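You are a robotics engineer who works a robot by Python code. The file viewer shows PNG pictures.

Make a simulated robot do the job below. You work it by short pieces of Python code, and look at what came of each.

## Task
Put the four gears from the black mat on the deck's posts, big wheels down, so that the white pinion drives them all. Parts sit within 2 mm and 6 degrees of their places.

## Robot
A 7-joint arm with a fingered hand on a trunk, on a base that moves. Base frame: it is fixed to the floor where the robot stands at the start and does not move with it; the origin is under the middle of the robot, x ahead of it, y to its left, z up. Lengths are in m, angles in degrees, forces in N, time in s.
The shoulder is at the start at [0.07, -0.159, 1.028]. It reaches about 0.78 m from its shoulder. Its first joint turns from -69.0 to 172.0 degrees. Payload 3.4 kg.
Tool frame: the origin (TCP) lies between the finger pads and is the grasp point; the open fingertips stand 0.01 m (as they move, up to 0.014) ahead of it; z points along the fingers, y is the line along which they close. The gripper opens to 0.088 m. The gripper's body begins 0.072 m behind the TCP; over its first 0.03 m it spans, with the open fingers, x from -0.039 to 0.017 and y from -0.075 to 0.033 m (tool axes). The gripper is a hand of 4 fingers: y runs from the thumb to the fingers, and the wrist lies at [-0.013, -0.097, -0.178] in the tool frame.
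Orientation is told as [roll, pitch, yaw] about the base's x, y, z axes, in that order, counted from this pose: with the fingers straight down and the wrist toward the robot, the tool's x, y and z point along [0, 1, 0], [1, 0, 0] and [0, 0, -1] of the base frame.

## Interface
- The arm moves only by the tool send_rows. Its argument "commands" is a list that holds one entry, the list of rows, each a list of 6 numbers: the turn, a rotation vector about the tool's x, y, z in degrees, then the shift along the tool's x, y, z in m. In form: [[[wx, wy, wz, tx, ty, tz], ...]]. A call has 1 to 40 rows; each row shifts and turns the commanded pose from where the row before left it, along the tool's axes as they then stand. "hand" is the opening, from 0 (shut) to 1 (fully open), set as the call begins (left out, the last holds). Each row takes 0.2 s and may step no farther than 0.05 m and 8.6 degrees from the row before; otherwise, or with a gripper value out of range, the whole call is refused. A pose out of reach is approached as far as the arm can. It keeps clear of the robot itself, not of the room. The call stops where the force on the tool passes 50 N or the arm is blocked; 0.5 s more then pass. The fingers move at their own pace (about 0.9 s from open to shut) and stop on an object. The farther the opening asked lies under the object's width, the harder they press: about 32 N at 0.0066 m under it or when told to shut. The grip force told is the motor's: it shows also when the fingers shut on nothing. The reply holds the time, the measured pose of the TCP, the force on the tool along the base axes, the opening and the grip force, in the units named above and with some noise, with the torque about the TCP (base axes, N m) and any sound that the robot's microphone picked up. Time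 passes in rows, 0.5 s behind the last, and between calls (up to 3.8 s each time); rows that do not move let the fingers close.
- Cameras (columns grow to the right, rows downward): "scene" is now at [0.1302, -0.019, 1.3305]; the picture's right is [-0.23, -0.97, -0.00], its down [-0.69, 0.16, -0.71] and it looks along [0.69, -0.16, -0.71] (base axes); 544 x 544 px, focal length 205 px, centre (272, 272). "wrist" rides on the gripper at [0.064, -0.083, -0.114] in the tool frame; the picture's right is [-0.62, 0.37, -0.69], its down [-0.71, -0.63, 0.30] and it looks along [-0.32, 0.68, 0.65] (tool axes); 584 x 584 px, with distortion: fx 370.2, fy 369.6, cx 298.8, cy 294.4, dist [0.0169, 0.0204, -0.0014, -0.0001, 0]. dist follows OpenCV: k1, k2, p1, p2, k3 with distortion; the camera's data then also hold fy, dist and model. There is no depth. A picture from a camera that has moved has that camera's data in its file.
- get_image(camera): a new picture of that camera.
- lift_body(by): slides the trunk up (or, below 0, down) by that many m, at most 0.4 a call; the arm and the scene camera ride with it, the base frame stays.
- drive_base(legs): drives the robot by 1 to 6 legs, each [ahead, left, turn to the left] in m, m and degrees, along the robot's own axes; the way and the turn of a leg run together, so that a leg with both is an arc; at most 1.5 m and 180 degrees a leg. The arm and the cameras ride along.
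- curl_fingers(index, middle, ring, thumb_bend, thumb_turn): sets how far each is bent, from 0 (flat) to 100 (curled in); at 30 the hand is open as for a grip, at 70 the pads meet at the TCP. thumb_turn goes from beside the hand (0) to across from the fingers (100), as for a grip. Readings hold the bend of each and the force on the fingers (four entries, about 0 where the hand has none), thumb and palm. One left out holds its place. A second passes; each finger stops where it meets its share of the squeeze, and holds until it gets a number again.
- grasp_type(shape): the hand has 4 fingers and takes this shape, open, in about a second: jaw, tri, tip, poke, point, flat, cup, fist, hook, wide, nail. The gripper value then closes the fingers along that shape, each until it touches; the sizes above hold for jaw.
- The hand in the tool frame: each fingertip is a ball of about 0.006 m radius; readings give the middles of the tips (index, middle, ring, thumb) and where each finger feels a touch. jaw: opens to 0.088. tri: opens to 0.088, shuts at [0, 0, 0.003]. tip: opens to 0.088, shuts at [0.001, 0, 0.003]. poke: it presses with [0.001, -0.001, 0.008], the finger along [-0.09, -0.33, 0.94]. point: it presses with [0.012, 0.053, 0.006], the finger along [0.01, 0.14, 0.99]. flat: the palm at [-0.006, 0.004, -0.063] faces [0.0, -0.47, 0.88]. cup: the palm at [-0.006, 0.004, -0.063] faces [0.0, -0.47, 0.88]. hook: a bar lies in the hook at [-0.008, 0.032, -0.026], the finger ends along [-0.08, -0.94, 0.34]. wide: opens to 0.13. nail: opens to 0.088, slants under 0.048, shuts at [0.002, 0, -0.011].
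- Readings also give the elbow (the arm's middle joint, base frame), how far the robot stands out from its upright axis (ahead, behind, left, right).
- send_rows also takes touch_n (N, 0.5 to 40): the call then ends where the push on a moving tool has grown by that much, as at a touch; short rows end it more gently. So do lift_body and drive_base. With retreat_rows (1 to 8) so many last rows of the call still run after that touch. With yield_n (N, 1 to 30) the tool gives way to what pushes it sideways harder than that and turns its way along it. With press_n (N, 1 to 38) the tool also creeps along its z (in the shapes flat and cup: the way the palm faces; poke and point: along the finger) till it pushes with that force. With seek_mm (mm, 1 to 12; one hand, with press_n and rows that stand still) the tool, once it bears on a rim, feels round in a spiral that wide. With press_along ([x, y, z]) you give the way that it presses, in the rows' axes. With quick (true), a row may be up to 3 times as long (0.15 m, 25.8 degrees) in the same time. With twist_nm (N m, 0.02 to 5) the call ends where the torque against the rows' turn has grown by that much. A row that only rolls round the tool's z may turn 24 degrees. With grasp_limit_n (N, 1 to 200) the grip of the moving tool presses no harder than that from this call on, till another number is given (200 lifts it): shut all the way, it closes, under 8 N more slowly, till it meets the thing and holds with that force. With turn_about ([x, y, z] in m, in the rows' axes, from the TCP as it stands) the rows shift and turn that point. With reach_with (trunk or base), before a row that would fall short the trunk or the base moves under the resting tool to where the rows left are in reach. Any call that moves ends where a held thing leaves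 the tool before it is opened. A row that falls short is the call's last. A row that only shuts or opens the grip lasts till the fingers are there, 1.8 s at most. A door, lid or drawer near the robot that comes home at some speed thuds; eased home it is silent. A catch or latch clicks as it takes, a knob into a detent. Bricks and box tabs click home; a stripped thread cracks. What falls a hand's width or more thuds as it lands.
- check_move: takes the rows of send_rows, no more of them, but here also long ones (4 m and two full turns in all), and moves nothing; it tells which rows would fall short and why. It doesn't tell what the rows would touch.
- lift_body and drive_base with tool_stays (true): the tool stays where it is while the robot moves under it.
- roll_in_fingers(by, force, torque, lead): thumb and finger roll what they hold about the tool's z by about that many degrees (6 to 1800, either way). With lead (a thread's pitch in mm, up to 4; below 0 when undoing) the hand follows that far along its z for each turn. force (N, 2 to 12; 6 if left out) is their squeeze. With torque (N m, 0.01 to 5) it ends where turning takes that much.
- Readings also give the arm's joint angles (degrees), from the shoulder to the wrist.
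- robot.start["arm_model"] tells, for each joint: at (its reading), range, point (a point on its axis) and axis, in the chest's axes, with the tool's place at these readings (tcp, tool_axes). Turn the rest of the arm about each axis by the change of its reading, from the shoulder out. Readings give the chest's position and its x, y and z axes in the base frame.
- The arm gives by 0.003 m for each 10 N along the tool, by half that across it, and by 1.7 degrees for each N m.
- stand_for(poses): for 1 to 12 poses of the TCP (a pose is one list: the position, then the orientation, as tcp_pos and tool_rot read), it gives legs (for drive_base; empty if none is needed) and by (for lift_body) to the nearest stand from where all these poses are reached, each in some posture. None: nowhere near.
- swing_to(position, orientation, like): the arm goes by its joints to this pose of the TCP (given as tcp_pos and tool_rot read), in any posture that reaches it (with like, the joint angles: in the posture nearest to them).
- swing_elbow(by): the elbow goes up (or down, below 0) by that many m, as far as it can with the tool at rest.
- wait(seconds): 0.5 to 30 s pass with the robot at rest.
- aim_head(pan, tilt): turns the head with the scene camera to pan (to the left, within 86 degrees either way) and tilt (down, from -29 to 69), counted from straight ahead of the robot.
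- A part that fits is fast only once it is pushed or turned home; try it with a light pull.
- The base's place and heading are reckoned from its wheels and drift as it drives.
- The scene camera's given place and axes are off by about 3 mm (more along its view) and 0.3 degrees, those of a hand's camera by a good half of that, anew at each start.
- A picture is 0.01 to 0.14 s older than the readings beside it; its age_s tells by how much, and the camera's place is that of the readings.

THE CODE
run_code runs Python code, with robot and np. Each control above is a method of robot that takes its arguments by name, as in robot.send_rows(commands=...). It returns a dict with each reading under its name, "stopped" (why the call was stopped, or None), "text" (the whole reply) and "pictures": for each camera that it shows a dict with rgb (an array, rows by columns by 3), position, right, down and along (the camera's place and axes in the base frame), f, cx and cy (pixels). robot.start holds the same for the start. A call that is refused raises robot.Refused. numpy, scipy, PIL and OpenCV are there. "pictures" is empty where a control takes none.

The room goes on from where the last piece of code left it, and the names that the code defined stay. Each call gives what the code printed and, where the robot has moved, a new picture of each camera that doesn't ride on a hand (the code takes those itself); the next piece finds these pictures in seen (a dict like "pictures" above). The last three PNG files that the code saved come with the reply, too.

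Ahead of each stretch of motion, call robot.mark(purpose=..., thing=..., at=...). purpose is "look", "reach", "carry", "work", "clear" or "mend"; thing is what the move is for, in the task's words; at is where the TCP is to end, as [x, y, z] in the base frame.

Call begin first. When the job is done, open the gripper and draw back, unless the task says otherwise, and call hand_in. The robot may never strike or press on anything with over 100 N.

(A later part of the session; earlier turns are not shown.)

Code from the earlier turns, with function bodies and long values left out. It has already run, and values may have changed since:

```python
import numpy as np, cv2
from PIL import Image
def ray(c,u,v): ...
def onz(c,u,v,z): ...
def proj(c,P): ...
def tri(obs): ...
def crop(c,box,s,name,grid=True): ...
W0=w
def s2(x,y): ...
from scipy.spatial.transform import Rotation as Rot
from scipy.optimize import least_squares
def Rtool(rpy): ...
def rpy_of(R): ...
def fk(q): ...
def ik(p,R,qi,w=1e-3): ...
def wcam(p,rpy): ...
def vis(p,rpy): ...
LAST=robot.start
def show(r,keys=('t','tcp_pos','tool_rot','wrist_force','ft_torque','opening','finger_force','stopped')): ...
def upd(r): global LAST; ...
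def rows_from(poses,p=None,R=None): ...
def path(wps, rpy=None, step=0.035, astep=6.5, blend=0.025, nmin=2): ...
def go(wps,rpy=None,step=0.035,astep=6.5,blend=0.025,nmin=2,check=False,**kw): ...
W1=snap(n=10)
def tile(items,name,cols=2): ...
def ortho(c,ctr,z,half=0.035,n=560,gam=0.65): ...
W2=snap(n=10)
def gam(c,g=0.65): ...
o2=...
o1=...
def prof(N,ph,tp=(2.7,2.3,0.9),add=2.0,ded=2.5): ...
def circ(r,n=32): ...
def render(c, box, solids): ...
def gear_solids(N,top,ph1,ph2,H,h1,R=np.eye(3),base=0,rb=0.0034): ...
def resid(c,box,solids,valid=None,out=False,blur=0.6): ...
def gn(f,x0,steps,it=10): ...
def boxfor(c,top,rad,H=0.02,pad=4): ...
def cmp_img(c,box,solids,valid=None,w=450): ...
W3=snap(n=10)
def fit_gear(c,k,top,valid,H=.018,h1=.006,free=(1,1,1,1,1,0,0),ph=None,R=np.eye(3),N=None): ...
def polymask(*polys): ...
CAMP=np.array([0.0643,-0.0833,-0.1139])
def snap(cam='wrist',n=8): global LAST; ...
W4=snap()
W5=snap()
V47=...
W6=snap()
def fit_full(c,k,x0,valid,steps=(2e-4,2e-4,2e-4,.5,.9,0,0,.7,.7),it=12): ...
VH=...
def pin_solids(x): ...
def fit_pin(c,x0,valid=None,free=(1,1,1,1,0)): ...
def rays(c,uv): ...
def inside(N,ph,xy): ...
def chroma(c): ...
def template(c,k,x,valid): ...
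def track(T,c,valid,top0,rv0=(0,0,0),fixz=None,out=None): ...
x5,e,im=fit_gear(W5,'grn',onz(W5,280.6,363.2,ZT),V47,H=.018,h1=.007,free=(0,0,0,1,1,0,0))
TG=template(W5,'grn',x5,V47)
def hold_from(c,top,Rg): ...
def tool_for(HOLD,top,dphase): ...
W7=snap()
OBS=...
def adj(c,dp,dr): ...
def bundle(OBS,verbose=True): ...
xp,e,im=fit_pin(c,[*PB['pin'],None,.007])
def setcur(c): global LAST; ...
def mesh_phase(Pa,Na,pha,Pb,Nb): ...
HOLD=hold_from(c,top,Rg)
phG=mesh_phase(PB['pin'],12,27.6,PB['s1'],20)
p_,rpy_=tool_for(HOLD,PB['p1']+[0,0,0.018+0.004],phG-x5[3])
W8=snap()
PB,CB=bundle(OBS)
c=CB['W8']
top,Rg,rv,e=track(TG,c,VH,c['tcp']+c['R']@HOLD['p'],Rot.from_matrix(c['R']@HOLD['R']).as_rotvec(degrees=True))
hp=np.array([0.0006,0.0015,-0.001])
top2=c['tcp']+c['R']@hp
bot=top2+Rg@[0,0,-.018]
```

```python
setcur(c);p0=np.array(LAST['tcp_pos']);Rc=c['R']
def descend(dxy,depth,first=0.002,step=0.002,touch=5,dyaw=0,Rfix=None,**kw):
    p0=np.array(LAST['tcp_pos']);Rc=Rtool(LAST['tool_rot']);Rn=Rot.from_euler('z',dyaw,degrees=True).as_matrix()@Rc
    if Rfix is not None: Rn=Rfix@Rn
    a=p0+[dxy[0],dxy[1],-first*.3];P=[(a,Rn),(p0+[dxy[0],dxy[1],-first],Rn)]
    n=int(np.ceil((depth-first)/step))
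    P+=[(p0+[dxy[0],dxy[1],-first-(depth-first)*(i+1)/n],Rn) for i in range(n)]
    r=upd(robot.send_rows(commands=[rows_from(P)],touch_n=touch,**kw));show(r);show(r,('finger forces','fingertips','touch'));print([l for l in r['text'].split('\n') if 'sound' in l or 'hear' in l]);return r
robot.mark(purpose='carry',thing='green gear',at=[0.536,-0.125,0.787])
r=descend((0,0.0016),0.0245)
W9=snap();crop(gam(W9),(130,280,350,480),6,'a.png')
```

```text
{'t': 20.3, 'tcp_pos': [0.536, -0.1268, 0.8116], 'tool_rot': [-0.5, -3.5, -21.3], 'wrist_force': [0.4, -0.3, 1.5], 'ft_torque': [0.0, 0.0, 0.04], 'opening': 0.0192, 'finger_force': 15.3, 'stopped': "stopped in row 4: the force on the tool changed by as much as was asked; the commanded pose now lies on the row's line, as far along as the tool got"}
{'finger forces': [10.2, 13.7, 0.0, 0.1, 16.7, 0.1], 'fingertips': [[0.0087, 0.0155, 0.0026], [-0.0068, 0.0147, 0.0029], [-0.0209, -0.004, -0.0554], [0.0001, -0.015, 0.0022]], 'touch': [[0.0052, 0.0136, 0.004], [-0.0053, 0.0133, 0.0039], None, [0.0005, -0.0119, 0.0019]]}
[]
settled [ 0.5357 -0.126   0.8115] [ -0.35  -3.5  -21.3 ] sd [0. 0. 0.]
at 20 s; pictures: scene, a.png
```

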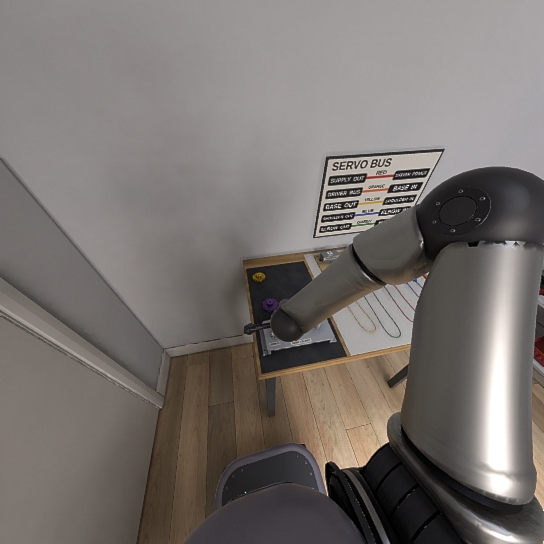

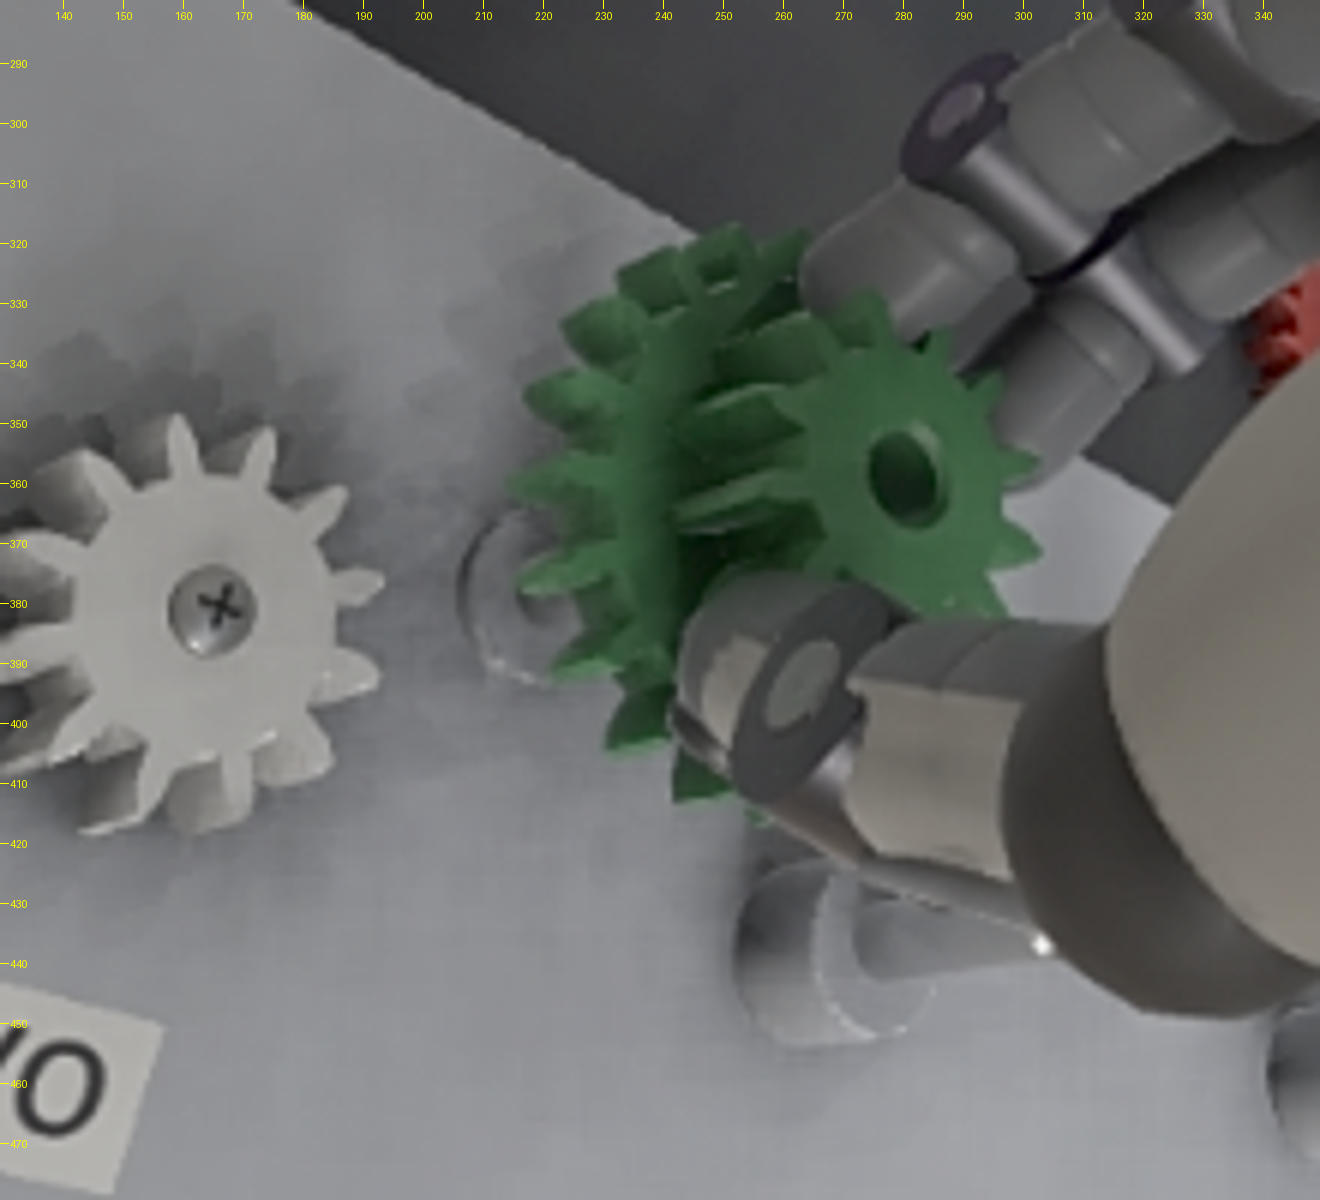

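```python
h=lambda x,y:(x/2-.25,y/2-.25)
print('mat',tri([(CB['W2'],*h(140,138)),(CB['W7'],*h(383,84))]),tri([(CB['W1'],*h(592,308)),(CB['W2'],*h(589,431)),(CB['W7'],*h(713,405))]))
OBS['W9']=(W9,dict(pin=(164.6,381.2),s1=(220.0,379.0),s2=(275.3,437.6)))
PB,CB=bundle(OBS,False);c=CB['W9'];print(c['tcp'],PB['p1'],proj(c,PB['p1']))
def cp(o,s,X,Y): return (o[0]+X/s-.5,o[1]+Y/s-.5)
t9=np.array([cp((130,280),6,*q) for q in [(505,484),(515,582),(550,674),(605,749),(672,801)]])
t5=np.array([cp((200,280),6,*q) for q in [(77,520),(81,618),(117,711)]])
t4=np.array([cp((170,280),6,*q) for q in [(129,480),(114,558),(126,650),(161,735),(215,802),(290,842)]])
for nm,cc,tt,ctr in (('W4',W4,t4,[0.7816,-0.2675,0.7578]),('W5',W5,t5,x5[:3])):
    for H in (.018,.019,.020,.021):
        P=np.array([onz(cc,*q,ctr[2]-H) for q in tt])-ctr
        print(nm,H,(np.hypot(P[:,0],P[:,1])*1000).round(1),np.degrees(np.arctan2(P[:,1],P[:,0])).round(1))
for z in (.789,.7904,.792,.794):
  P=np.array([onz(c,*q,z) for q in t9])[:,:2]*1000
  for N in (19,20):
    a=np.arange(5)*2*np.pi/N
    f=lambda x:(x[:2]+x[2]*np.c_[np.cos(a+x[3]),np.sin(a+x[3])]-P).ravel()
    s=least_squares(f,[537,-125,22,2]);print(z,N,s.x[:3].round(1),round(np.degrees(s.x[3]),1),round(s.cost,3))
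```

```text
mat (array([ 0.85652429, -0.05385391,  0.73956255]), [0.00017035686175471406, 0.00017035686175477424]) (array([ 0.84518093, -0.30061479,  0.7416611 ]), [0.0008718862096850528, 0.0004913129416607419, 0.0004377149819066772])
[ 0.53612176 -0.1254316   0.81113282] [ 0.5372652  -0.12506044  0.79071556] [[246.44314045 370.08116825]]
W4 0.018 [21.3 21.5 21.3 21.4 21.6 21.3] [ 100.3  116.4  134.5  152.6  170.2 -170.8]
W4 0.019 [20.9 21.  20.8 20.9 21.1 21.1] [  99.3  115.8  134.5  153.3  171.4 -169.2]
W4 0.02 [20.4 20.4 20.2 20.4 20.7 20.9] [  98.2  115.3  134.6  153.9  172.6 -167.5]
W4 0.021 [20.  19.9 19.7 19.9 20.4 20.7] [  97.1  114.7  134.7  154.7  173.9 -165.9]
W5 0.018 [20.4 20.8 20.8] [ 99.6 117.5 135.5]
W5 0.019 [19.7 20.1 20.2] [ 98.9 117.5 136.2]
W5 0.02 [19.1 19.5 19.6] [ 98.1 117.5 136.9]
W5 0.021 [18.5 18.9 19. ] [ 97.4 117.5 137.7]
0.789 19 [ 539.9 -129.2   20.6] 99.7 0.062
0.789 20 [ 540.7 -130.    21.6] 101.6 0.015
0.7904 19 [ 539.2 -128.2   20.4] 99.7 0.06
0.7904 20 [ 540.  -128.9   21.4] 101.6 0.015
0.792 19 [ 538.4 -127.    20.2] 99.7 0.059
0.792 20 [ 539.2 -127.7   21.1] 101.6 0.014
0.794 19 [ 537.4 -125.5   19.8] 99.7 0.057
0.794 20 [ 538.2 -126.2   20.8] 101.6 0.014
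at 20 s; pictures: none, as the robot has not moved
```

```python
ZT=0.7574
x5,e,im=fit_gear(W5,'grn',onz(W5,280.6,363.2,ZT),V47,H=.018,h1=.007,free=(0,0,0,1,1,0,0));print(x5.round(4).tolist())
TG=template(W5,'grn',x5,V47)
for fz in (None,.8087):
    top,Rg,rv,e=track(TG,c,VH,onz(c,280.5,358.6,.8087),(0.5,.5,2.5),fixz=fz);print(top.round(4),rv.round(1),e,hold_from(c,top,Rg)['p'].round(4),'bottom',(top+Rg@[0,0,-.018]).round(4))
    P=Rg@np.array([onz(W5,*q,ZT-.018)-x5[:3] for q in t5]).T;print(proj(c,P.T+top).round(1),t9[:3].round(1))
tile([(gam(W5),(205,312,310,417),6),(gam(W9),(205,312,310,417),6),(gam(W6),(205,312,310,417),6),(gam(W8),(205,312,310,417),6)],'a.png')
```

```text
[0.7832, -0.2676, 0.7574, 7.6371, 20.9114, 0.018, 0.007]
[ 0.54   -0.1288  0.8088] [0.8 1.5 2.7] 0.5288940879827768 [-0.0018  0.0046  0.0027] bottom [ 0.5395 -0.1286  0.7908]
[[215.  361.7]
 [216.  377.3]
 [221.9 392.5]] [[213.7 360.2]
 [215.3 376.5]
 [221.2 391.8]]
[ 0.54   -0.1289  0.8087] [0.8 1.6 2.6] 0.5344393732451314 [-0.0018  0.0047  0.0027] bottom [ 0.5395 -0.1287  0.7907]
[[215.  361.7]
 [216.  377.3]
 [221.9 392.4]] [[213.7 360.2]
 [215.3 376.5]
 [221.2 391.8]]
at 20 s; pictures: a.png
```

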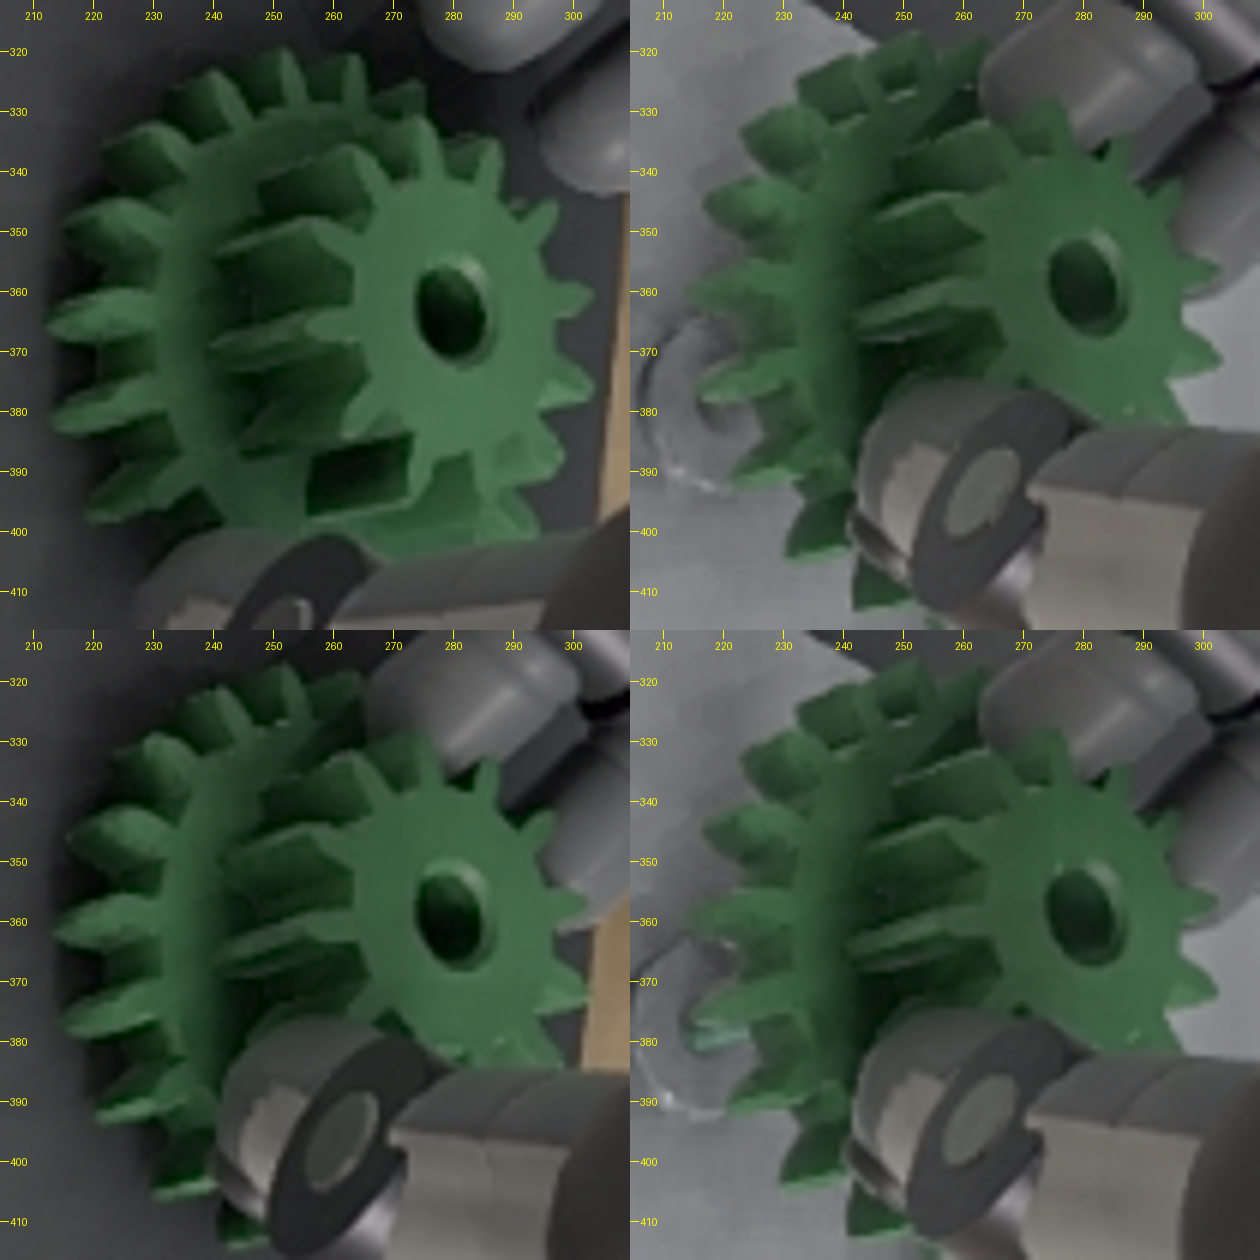

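```python
A=[((454,310),(456,285),0),((592,296),(587,270),.5),((592,389),(592,363),.5),((557,201),(553,180),.5),((417,117),(416,97),.5),((308,222),(312,193),.5),
((47,328),(55,291),18),((51,425),(65,389),18),((88,518),(100,480),18),((63,228),(72,200),18),((285,48),(283,30),11.5),((355,54),(355,38),11.5),((213,71),(215,53),11.5)]
P3=np.array([onz(W5,*cp((205,312),6,*a),ZT-z/1000)-x5[:3] for a,b,z in A]);uv=np.array([cp((205,312),6,*b) for a,b,z in A])
f=lambda s:(proj(c,P3@Rot.from_rotvec(np.radians(s[3:])).as_matrix().T+s[:3]/1000)-uv).ravel()
s=least_squares(f,[540,-128,808,0,0,0]);Rm=Rot.from_rotvec(np.radians(s.x[3:])).as_matrix()
print(s.x.round(1),np.std(s.fun).round(2),(np.sqrt(np.diag(np.linalg.inv(s.jac.T@s.jac)))*np.std(s.fun)).round(1),'bottom',(s.x[:3]+Rm@[0,0,-18]).round(1))
s=least_squares(lambda s:np.r_[f(s),(s[2]-808.7)*10],s.x);Rm=Rot.from_rotvec(np.radians(s.x[3:])).as_matrix()
print(s.x.round(1),np.std(s.fun).round(2),'bottom',(s.x[:3]+Rm@[0,0,-18]).round(1),PB['p1'])
```

```text
[ 539.1 -127.6  809.8   -1.3   -1.9    3.2] 0.46 [0.2 0.3 0.4 0.6 0.5 0.4] bottom [ 539.7 -128.   791.8]
[ 539.7 -128.4  808.7   -1.5   -2.4    3.4] 0.51 bottom [ 540.4 -128.9  790.7] [ 0.5372652  -0.12506044  0.79071556]
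at 20 s; pictures: none, as the robot has not moved
```

```python
def insert(c,bot,Rg_tilt,post,depth,dyaw=0,lift=0.001,step=0.002,touch=5,**kw):
    # c: adjusted camera with tcp,R ; bot: gear bottom centre ; level about it and move it over the post, then straight down
    setcur(c);Rf=Rot.from_euler('z',dyaw,degrees=True).as_matrix()@Rot.from_rotvec(np.radians([-Rg_tilt[0],-Rg_tilt[1],0])).as_matrix()
    Rn=Rf@c['R'];bot=np.array(bot);pn=np.r_[post[:2],bot[2]]+Rf@(c['tcp']-bot)
    P=[]
    if lift>0: P+=[(c['tcp']+[0,0,lift],c['R']),(pn+[0,0,lift],Rn),(pn+[0,0,lift*.5],Rn)]
    else: P+=[(pn+[0,0,lift*.5],Rn),(pn+[0,0,lift],Rn)]
    z0=min(lift,0);n=int(np.ceil((depth+z0)/step))
    P+=[(pn+[0,0,z0-(depth+z0)*(i+1)/n],Rn) for i in range(n)]
    r=upd(robot.send_rows(commands=[rows_from(P)],touch_n=touch,**kw));show(r);show(r,('finger forces','touch'));print([l for l in r['text'].split('\n') if 'sound' in l or 'hear' in l]);return r
r=insert(c,[0.5399,-0.1286,0.7907],(-0.9,-1.3),PB['p1'],0.021)
W10=snap();crop(gam(W10),(130,280,350,480),6,'a.png')
```

```text
{'t': 23.6, 'tcp_pos': [0.5339, -0.1226, 0.7923], 'tool_rot': [-0.1, -2.3, -21.4], 'wrist_force': [0.8, -1.4, 1.8], 'ft_torque': [0.0, 0.01, 0.02], 'opening': 0.0195, 'finger_force': 15.4, 'stopped': None}
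{'finger forces': [7.3, 11.4, 0.0, 0.0, 17.2, 0.0], 'touch': [[0.0066, 0.0125, 0.004], [-0.0087, 0.0126, 0.0017], None, [-0.0002, -0.0127, 0.0035]]}
[]
settled [ 0.5333 -0.1221  0.7905] [  0.15  -2.29 -21.36] sd [0. 0. 0.]
at 24 s; pictures: scene, a.png
```

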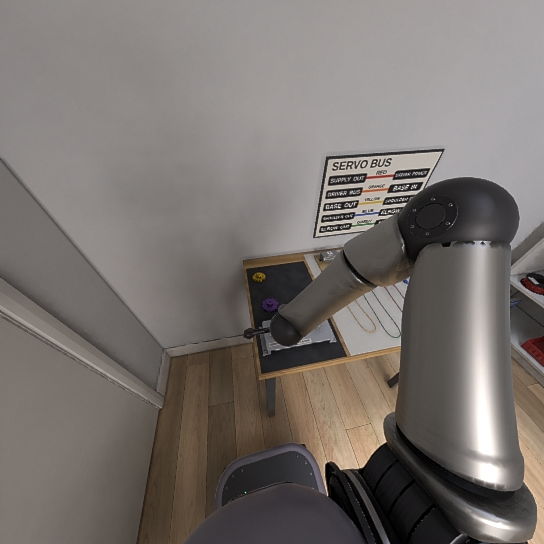

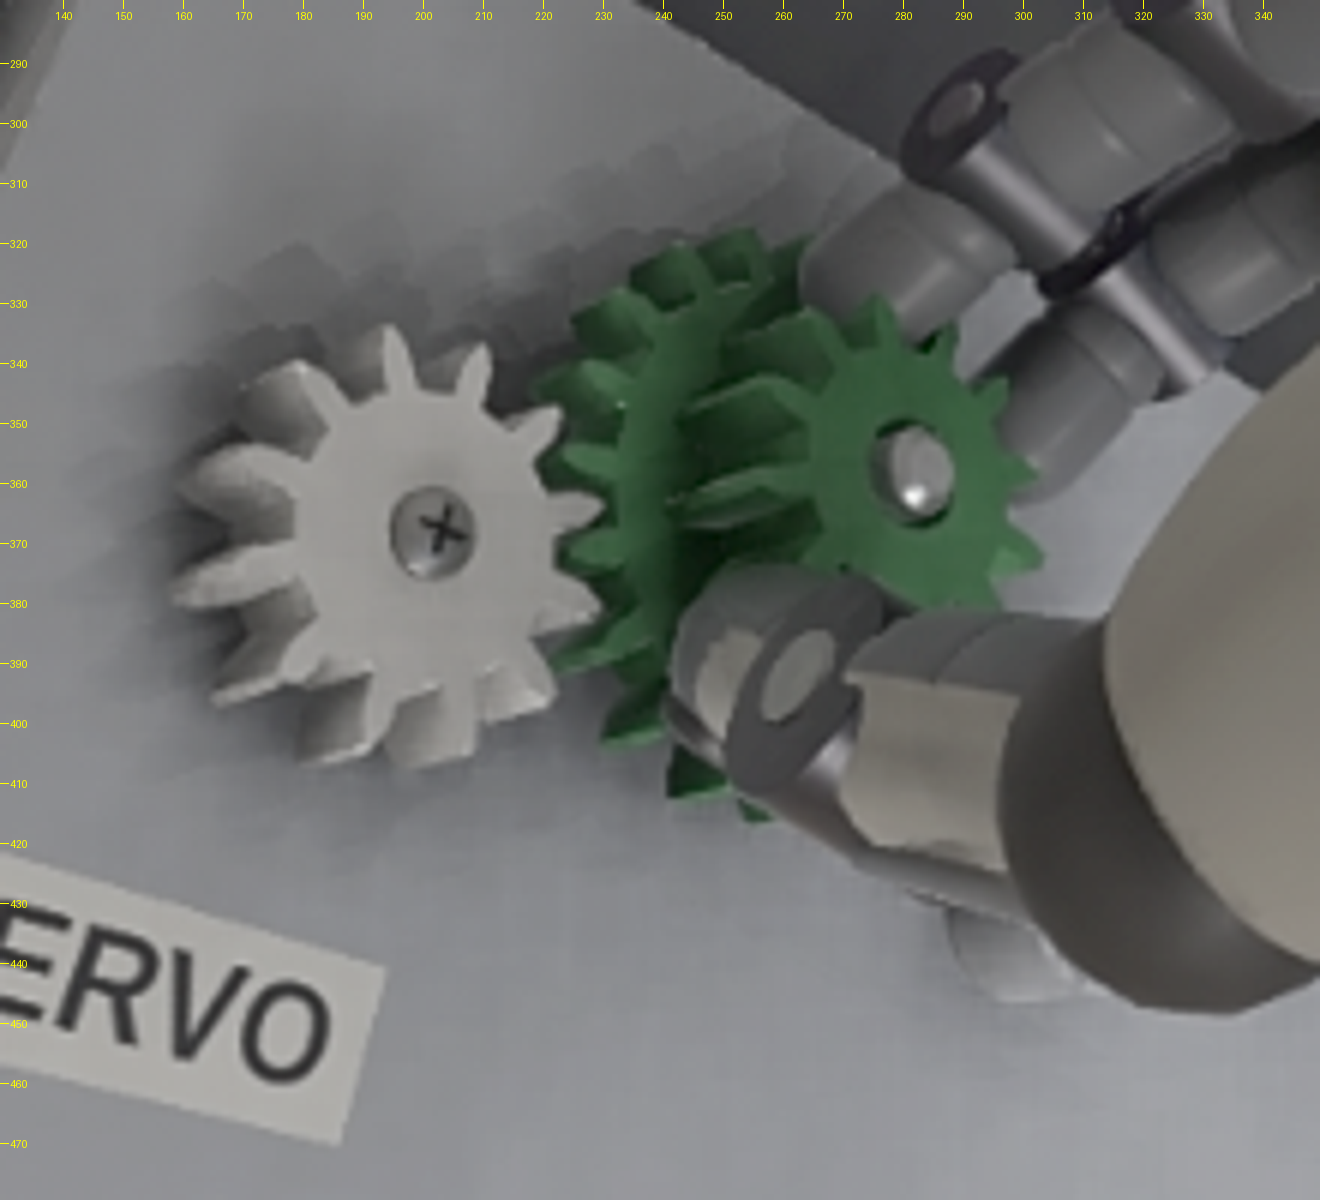

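```python
robot.mark(purpose='work',thing='green gear',at=[0.5335,-0.122,0.789])
r=upd(robot.send_rows(commands=[[[0,0,0,0,0,0.001]]*3],touch_n=4));show(r);print(r['text'][-300:])
W11=snap();crop(gam(W11),(150,300,330,430),7,'a.png')
```

```text
{'t': 24.8, 'tcp_pos': [0.5334, -0.1224, 0.7924], 'tool_rot': [-0.1, -2.3, -21.4], 'wrist_force': [0.4, -1.3, 0.6], 'ft_torque': [0.0, -0.02, 0.0], 'opening': 0.0195, 'finger_force': 14.5, 'stopped': "stopped in row 3: the force on the tool changed by as much as was asked; the commanded pose now lies on the row's line, as far along as the tool got"}
 position: [0.1027, -0.0014, 1.0269]
chest axes: [[1.0, 0.0003, -0.0009], [-0.0003, 1.0, 0.0011], [0.0009, -0.0011, 1.0]]
head pan, tilt: [-13.1, 44.9]
stopped in row 3: the force on the tool changed by as much as was asked; the commanded pose now lies on the row's line, as far along as the tool got
settled [ 0.5329 -0.1217  0.7906] [  0.15  -2.24 -21.36] sd [0. 0. 0.]
at 25 s; pictures: scene, a.png
```

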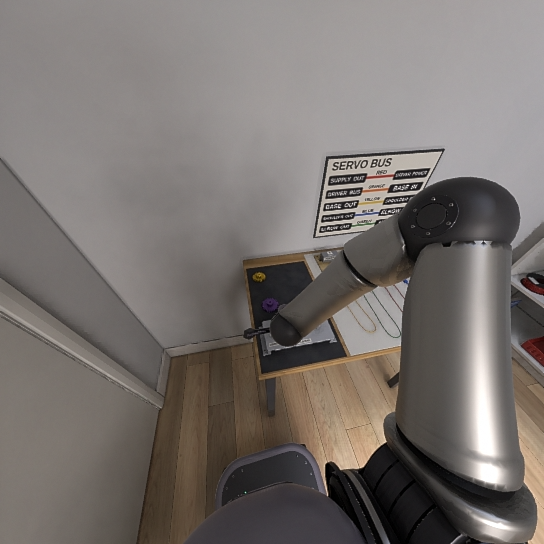

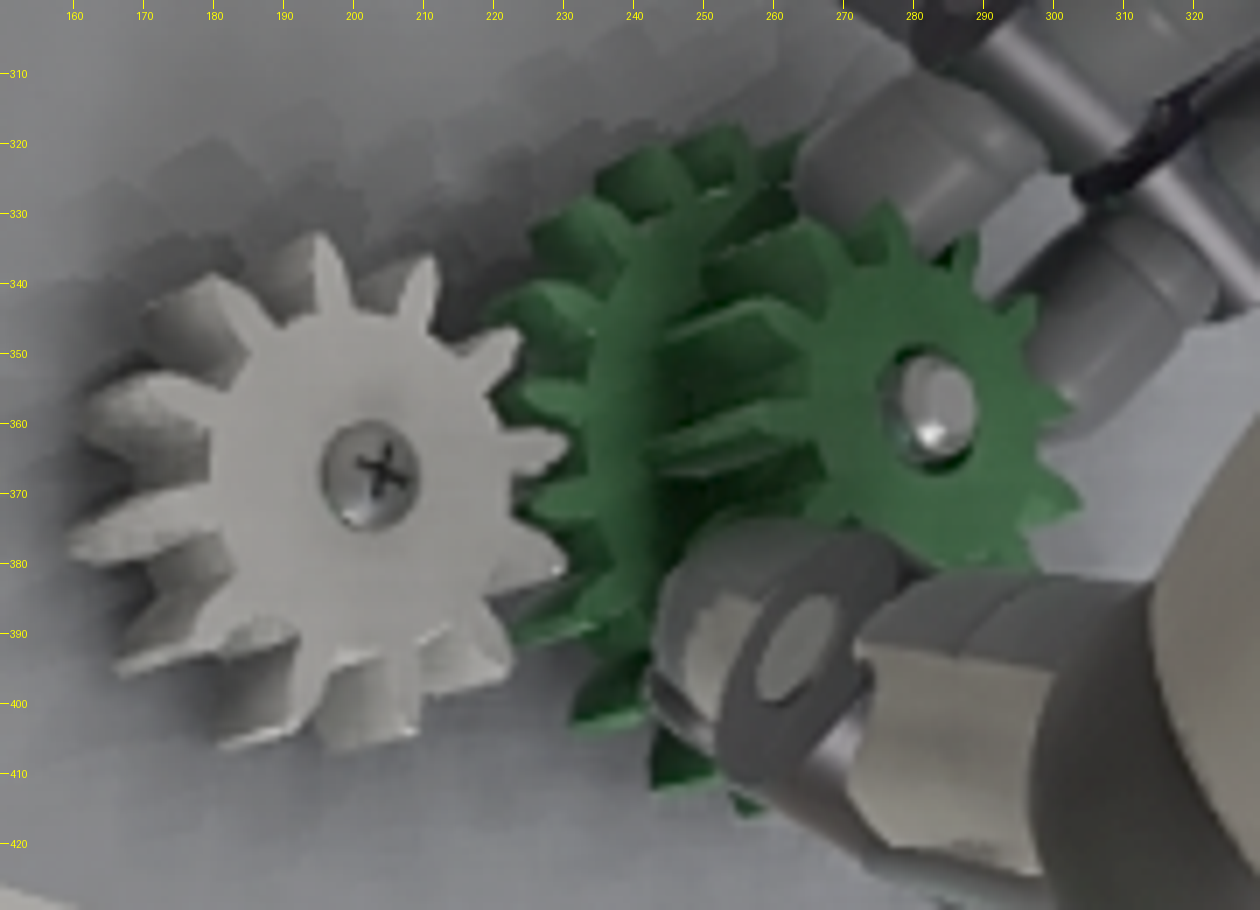

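```python
OBS['W11']=(W11,dict(pin=(202.2,367.4),p1=(284.1,357.3)))
PB,CB=bundle(OBS,False);c=CB['W11']
GP=c['R'].T@(PB['p1']-[0,0,.001]-c['tcp']);print('grip point',GP.round(4),c['tcp'].round(4),{k:PB[k].round(4) for k in('p1','p2','p3','p4','red','yel','pur','pin')})
GP=np.array([-0.0012,0.0036,0.0018])
def leave(wps,rpy,hand=0.5,rise=0.03,step=0.035,**kw):
    p0=np.array(LAST['tcp_pos']);R_=Rtool(LAST['tool_rot'])
    P=[(p0,R_),(p0,R_),(p0+[0,0,.004],R_),(p0+[0,0,.013],R_)]
    sv=LAST['tcp_pos'];LAST['tcp_pos']=P[-1][0];Q=path([p0+[0,0,rise+.015]]+wps,rpy,step=step,blend=.02);LAST['tcp_pos']=sv
    rows=rows_from(P+Q);ck=robot.check_move(commands=[rows])['text'];print(ck.split('\n')[0])
    if not ck.startswith('every row'): print(ck);return
    r=upd(robot.send_rows(commands=[rows],hand=hand,**kw));show(r);return r
yawR=-17.6;pre=PB['red']-Rtool([0,0,yawR])@GP+[0,0,0.022]
robot.mark(purpose='clear',thing='green gear',at=[0.533,-0.122,0.835])
p0=np.array(LAST['tcp_pos'])
r=leave([[0.575,-0.17,0.845]],[0,0,yawR],hand=0.52)
W12=snap();Image.fromarray(gam(W12)['rgb']).resize((1168,1168),Image.BICUBIC).save('w.png')
```

```text
grip point [-0.0021  0.005   0.0022] [ 0.5332 -0.1215  0.7912] {'p1': array([ 0.5372, -0.1253,  0.7902]), 'p2': array([ 0.5166, -0.1577,  0.7982]), 'p3': array([ 0.5342, -0.1905,  0.8063]), 'p4': array([ 0.5194, -0.227 ,  0.8143]), 'red': array([ 0.6248, -0.2755,  0.7577]), 'yel': array([ 0.7927, -0.0965,  0.7577]), 'pur': array([ 0.6522, -0.1094,  0.761 ]), 'pin': array([ 0.5251, -0.0959,  0.7772])}
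every row is in reach
{'t': 27.9, 'tcp_pos': [0.5743, -0.1717, 0.8456], 'tool_rot': [0.0, 0.2, -17.6], 'wrist_force': [-0.1, 0.0, 0.2], 'ft_torque': [0.03, -0.04, 0.03], 'opening': 0.0454, 'finger_force': 0.0, 'stopped': None}
settled [ 0.5741 -0.1715  0.8472] [ -0.15   0.25 -17.72] sd [0. 0. 0.]
at 28 s; pictures: scene, w.png
```

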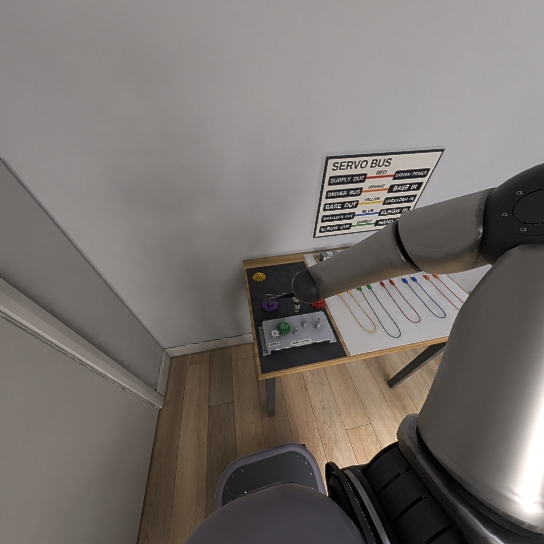

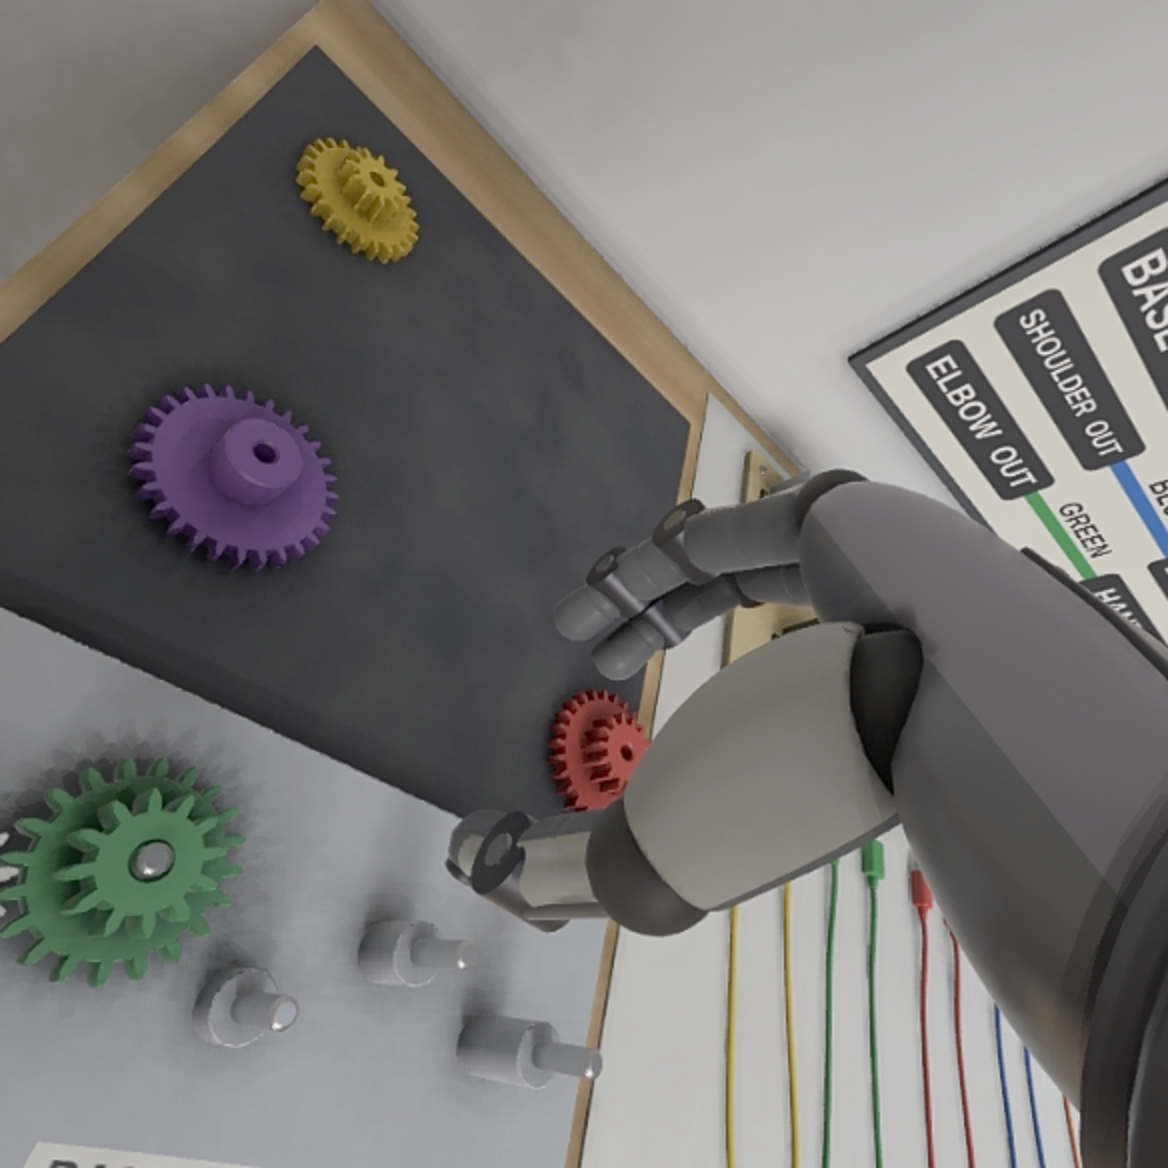

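```python
b=gam(W12)
tile([(b,(50,405,110,455),10),(b,(95,478,155,528),10),(b,(185,452,245,502),10),(b,(248,502,308,552),10),(b,(283,350,343,400),10),(b,(103,200,163,250),10)],'b.png')
GP=np.array([-0.0018,0.0044,0.002])
pre=PB['red']-Rtool([0,0,yawR])@GP+[0,0,0.02]
robot.mark(purpose='reach',thing='red gear',at=list(pre-[0,0,.02]))
wp=[[pre[0]-.004,pre[1]+.01,0.825],pre];go(wp,[0,0,yawR],check=True)
r=go(wp,[0,0,yawR],step=0.03)
W13=snap();crop(gam(W13),(170,280,350,460),6,'a.png');print(proj(W13,PB['red']),LAST['joint angles'])
```

```text
every row is in reach
fingertips at the last pose, as now bent (base frame): [[0.653, -0.274, 0.775], [0.649, -0.287, 0.775], [0.611, -0.29, 0.825], [0.596, -0.263, 0.776]]
{'t': 29.9, 'tcp_pos': [0.6241, -0.2715, 0.7794], 'tool_rot': [0.0, -0.2, -17.6], 'wrist_force': [0.0, 0.5, 0.2], 'ft_torque': [0.01, -0.02, 0.01], 'opening': 0.0454, 'finger_force': 0.1, 'stopped': None}
settled [ 0.6228 -0.2712  0.779 ] [ -0.02  -0.16 -17.75] sd [0. 0. 0.]
[[255.16236027 370.68053481]] [138.3, 34.3, 4.7, 110.3, 53.6, 25.8, -70.9]
at 30 s; pictures: scene, b.png, a.png
```

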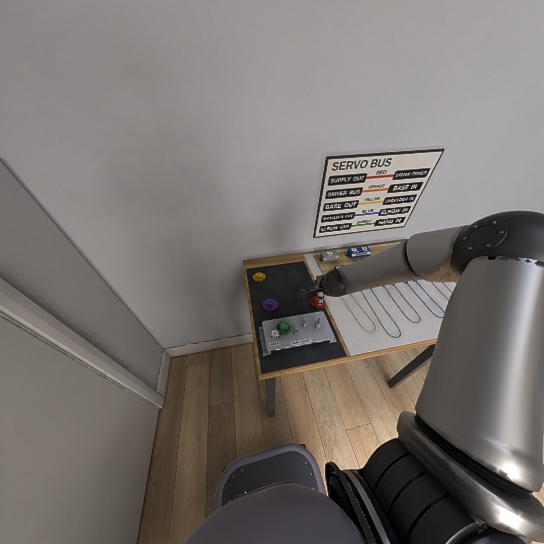

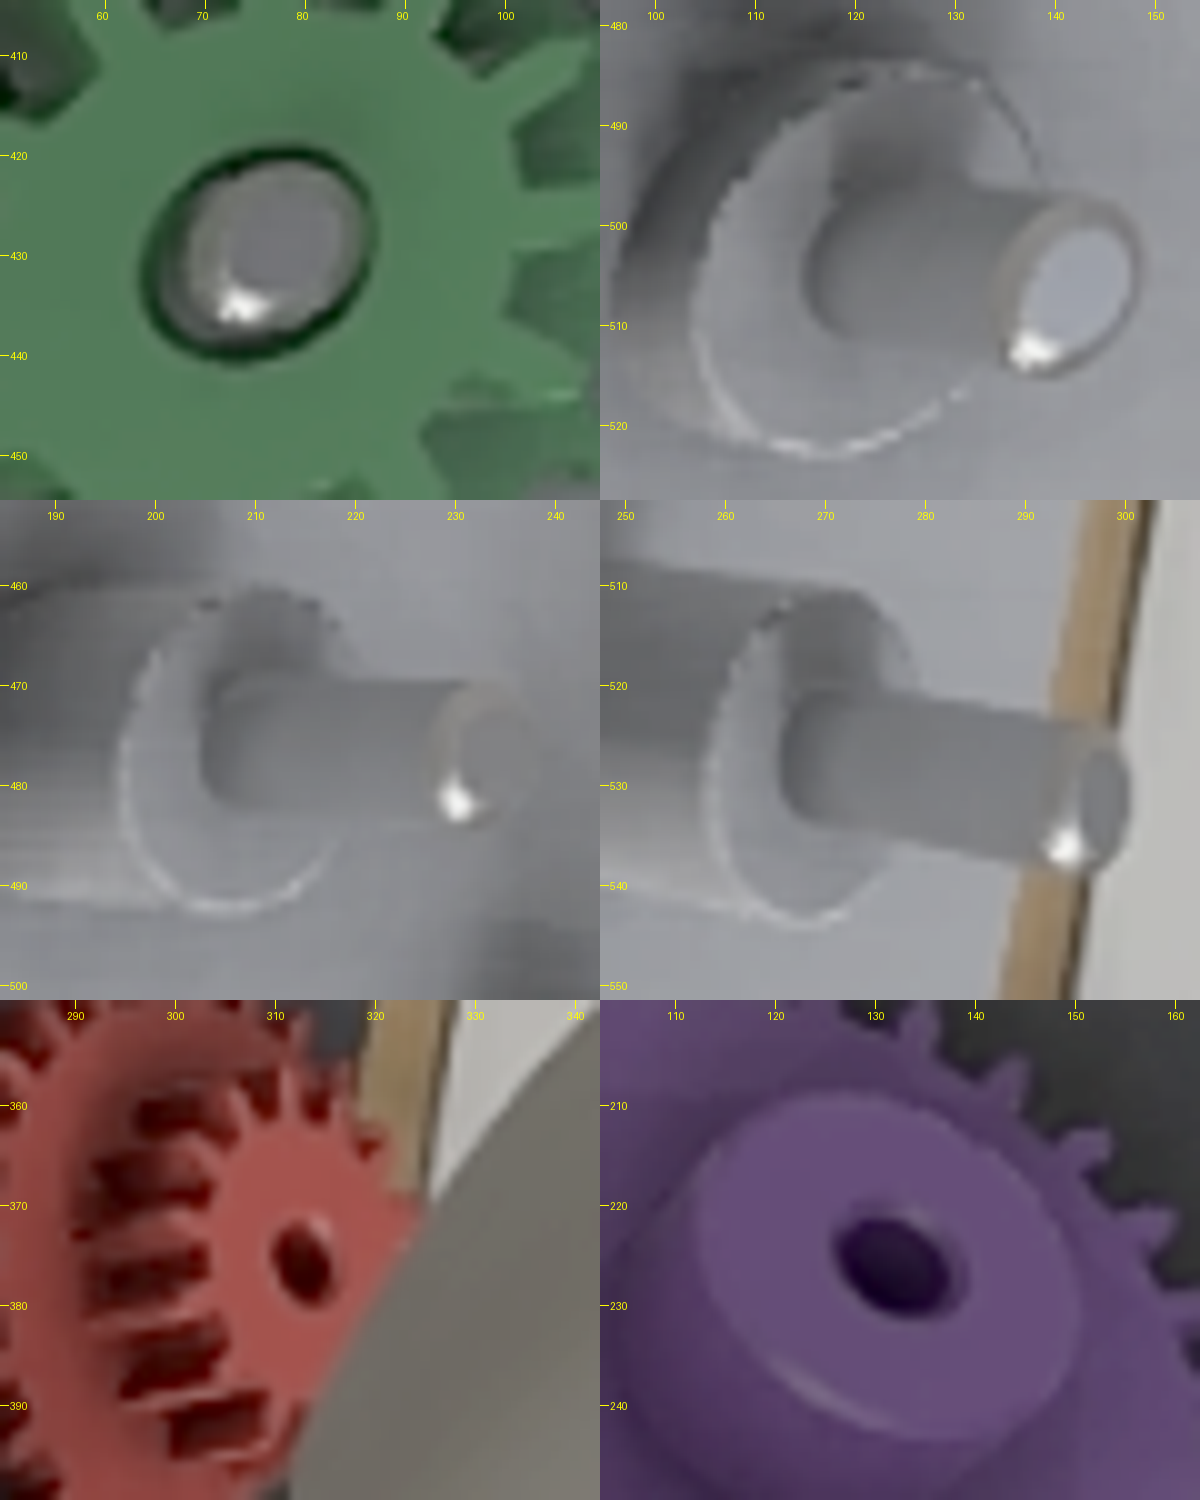

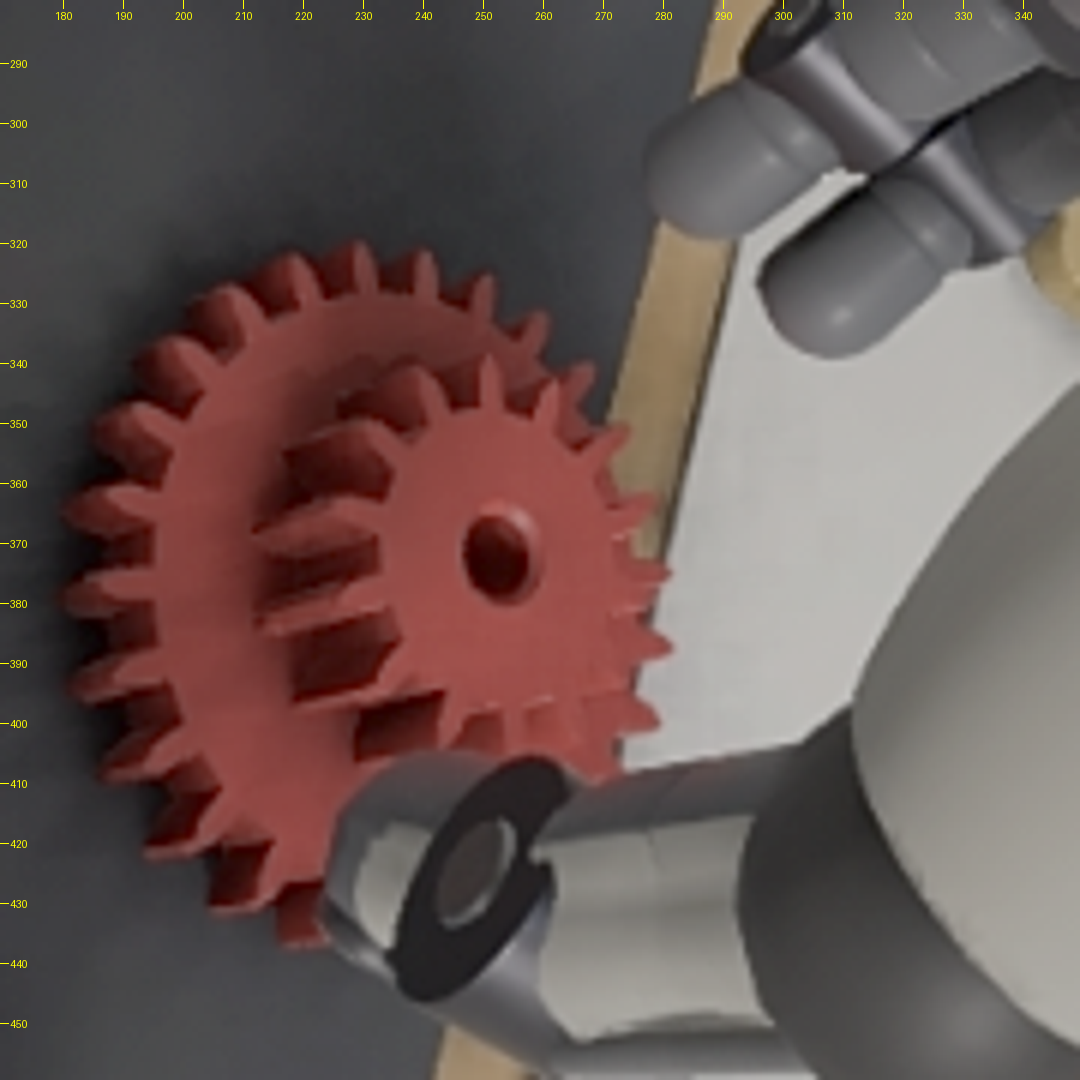

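```python
OBS['W12']=(W12,dict(p1=(77.7,428.3),s2=(121.5,503.4),p2=(142.2,506.3),s3=(208.8,476.2),p3=(233.8,476.8),s4=(269.2,527.2),p4=(297.8,531.4),red=(313.2,375.5),pur=(132.6,225.6)))
OBS['W13']=(W13,dict(red=(253.1,371.5)))
PB,CB=bundle(OBS);c=CB['W13']
V52=polymask([(220,432),(223,415),(234,404),(262,404),(270,408),(302,402),(309,394),(313,378),(330,352),(360,325),(430,305),(584,305),(584,584),(320,470),(262,468)],[(272,410),(281,385),(281,360),(270,345),(283,290),(400,250),(400,404)])
ims=[]
for N in ((25,14),(26,14),(27,14),(26,15)):
    x,e,im=fit_gear(c,'red',PB['red'],V52,H=.019,h1=.007,N=N);print(N,np.round(x,4).tolist(),round(e,1))
    if N==(26,14): ims+=im;xr=x
x,e,im=fit_gear(CB['W12'],'grn',PB['p1']-[0,0,.001],None,H=.019,h1=.007);print('green',np.round(x,4).tolist(),round(e,1));ims+=im;xg=x
tile(ims,'a.png')
```

```text
cost 18.749942402286397 step,len [ 8.  20.1] base [-1.    0.05  0.03] c 0.24 he [ 0.07  0.06 -0.05]
s1 [ 0.5374 -0.1252  0.7705]
p1 [ 0.5374 -0.1252  0.7906]
s2 [ 0.5168 -0.1575  0.7785]
p2 [ 0.5168 -0.1575  0.7986]
s3 [ 0.5342 -0.1903  0.7865]
p3 [ 0.5342 -0.1903  0.8066]
s4 [ 0.5194 -0.2268  0.7945]
p4 [ 0.5194 -0.2268  0.8146]
pin [ 0.5253 -0.0958  0.7774]
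pur [ 0.6523 -0.1095  0.7611]
yel [ 0.7926 -0.0966  0.7581]
red [ 0.6247 -0.275   0.7581]
grn [ 0.7615 -0.2184  0.7581]
[np.float64(31.8), np.float64(38.3), np.float64(37.2), np.float64(39.4)]
W0 [ 0.05 -0.33  0.4  -0.11 -0.02  0.04]
W1 [-0.09  0.33  0.27  0.03 -0.   -0.03]
W2 [-0.16  0.58  0.25  0.    0.   -0.09]
W3 [-0.1  -0.45 -0.19 -0.03  0.01 -0.01]
W7 [-0.58 -0.62 -0.67  0.02  0.06 -0.11]
W8 [ 0.75 -0.26  0.1  -0.01 -0.01  0.05]
W9 [ 0.25  0.35 -0.58  0.04  0.    0.04]
W11 [ 0.27  0.37  0.68 -0.01 -0.02  0.03]
W12 [-0.7   0.3  -0.9   0.04 -0.05  0.08]
W13 [ 0.27 -0.3   0.33 -0.03 -0.02  0.  ]
(25, 14) [0.6236, -0.2739, 0.7597, 11.6844, 21.1785, 0.019, 0.007] 147.2
(26, 14) [0.6241, -0.2749, 0.7589, 1.4382, 20.8874, 0.019, 0.007] 139.7
(27, 14) [0.6249, -0.2766, 0.7567, 4.8629, 20.7202, 0.019, 0.007] 162.0
(26, 15) [0.6245, -0.2754, 0.7587, 1.6406, 4.544, 0.019, 0.007] 144.9
green [0.5372, -0.1233, 0.7938, 10.53, 27.7785, 0.019, 0.007] 320.0
at 30 s; pictures: a.png
```

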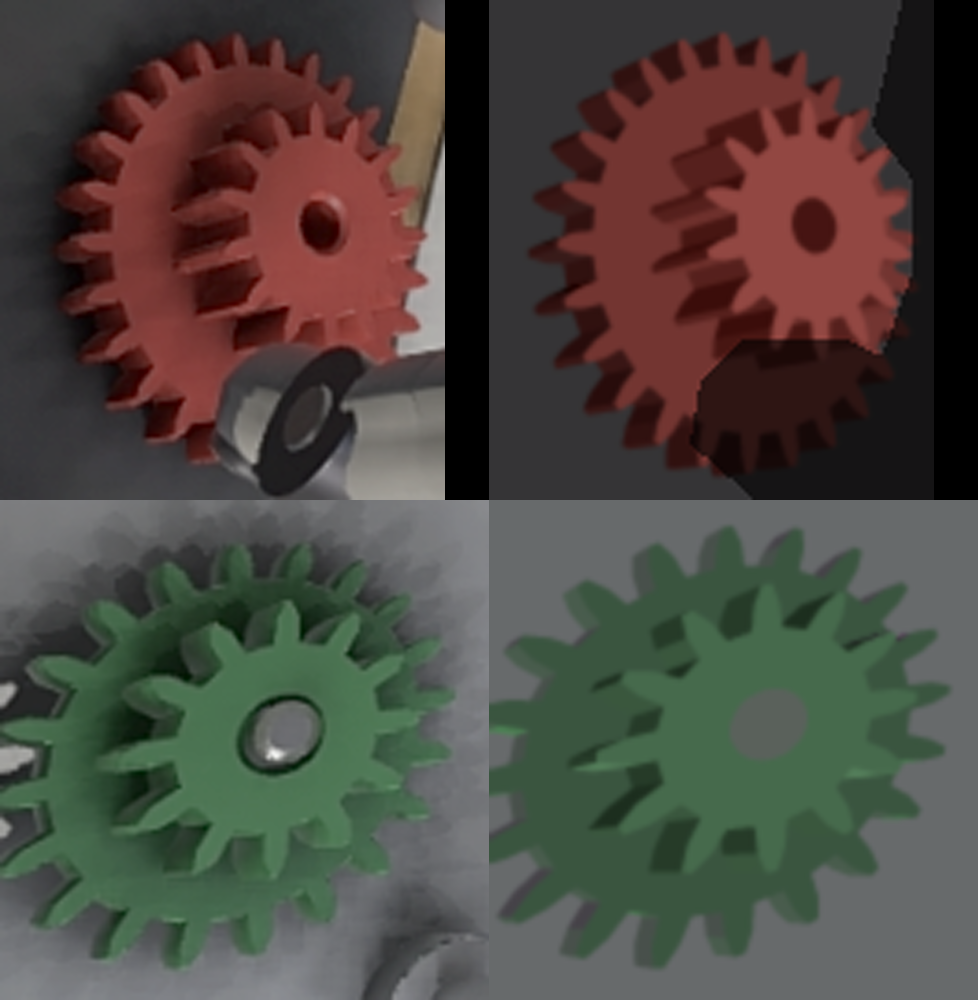

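```python
from PIL import ImageDraw
def phase_img(c,ctr,z,N,ph,half=None,n=560):
    half=half or (N+5)/1000;im=ortho(c,ctr,z,half=half,n=n);d=ImageDraw.Draw(im);s=(n-1)/2/half/1000
    for k in range(N):
        a=np.radians(ph+360*k/N);d.line([((n-1)/2-s*r_*np.sin(a),(n-1)/2-s*r_*np.cos(a)) for r_ in (N-2.5,N+2)],fill=(0,255,255),width=1)
    d.ellipse([n/2-3,n/2-3,n/2+2,n/2+2],outline=(0,255,255));return im
tile([phase_img(CB['W12'],PB['p1'],PB['p1'][2]-.001,12,27.8),phase_img(CB['W12'],PB['p1'],PB['p1'][2]-.013,20,10.5),phase_img(c,PB['red'],PB['red'][2],14,20.9),phase_img(c,PB['red'],PB['red'][2]-.012,26,1.4)],'a.png')
```

```text
at 30 s; pictures: a.png
```

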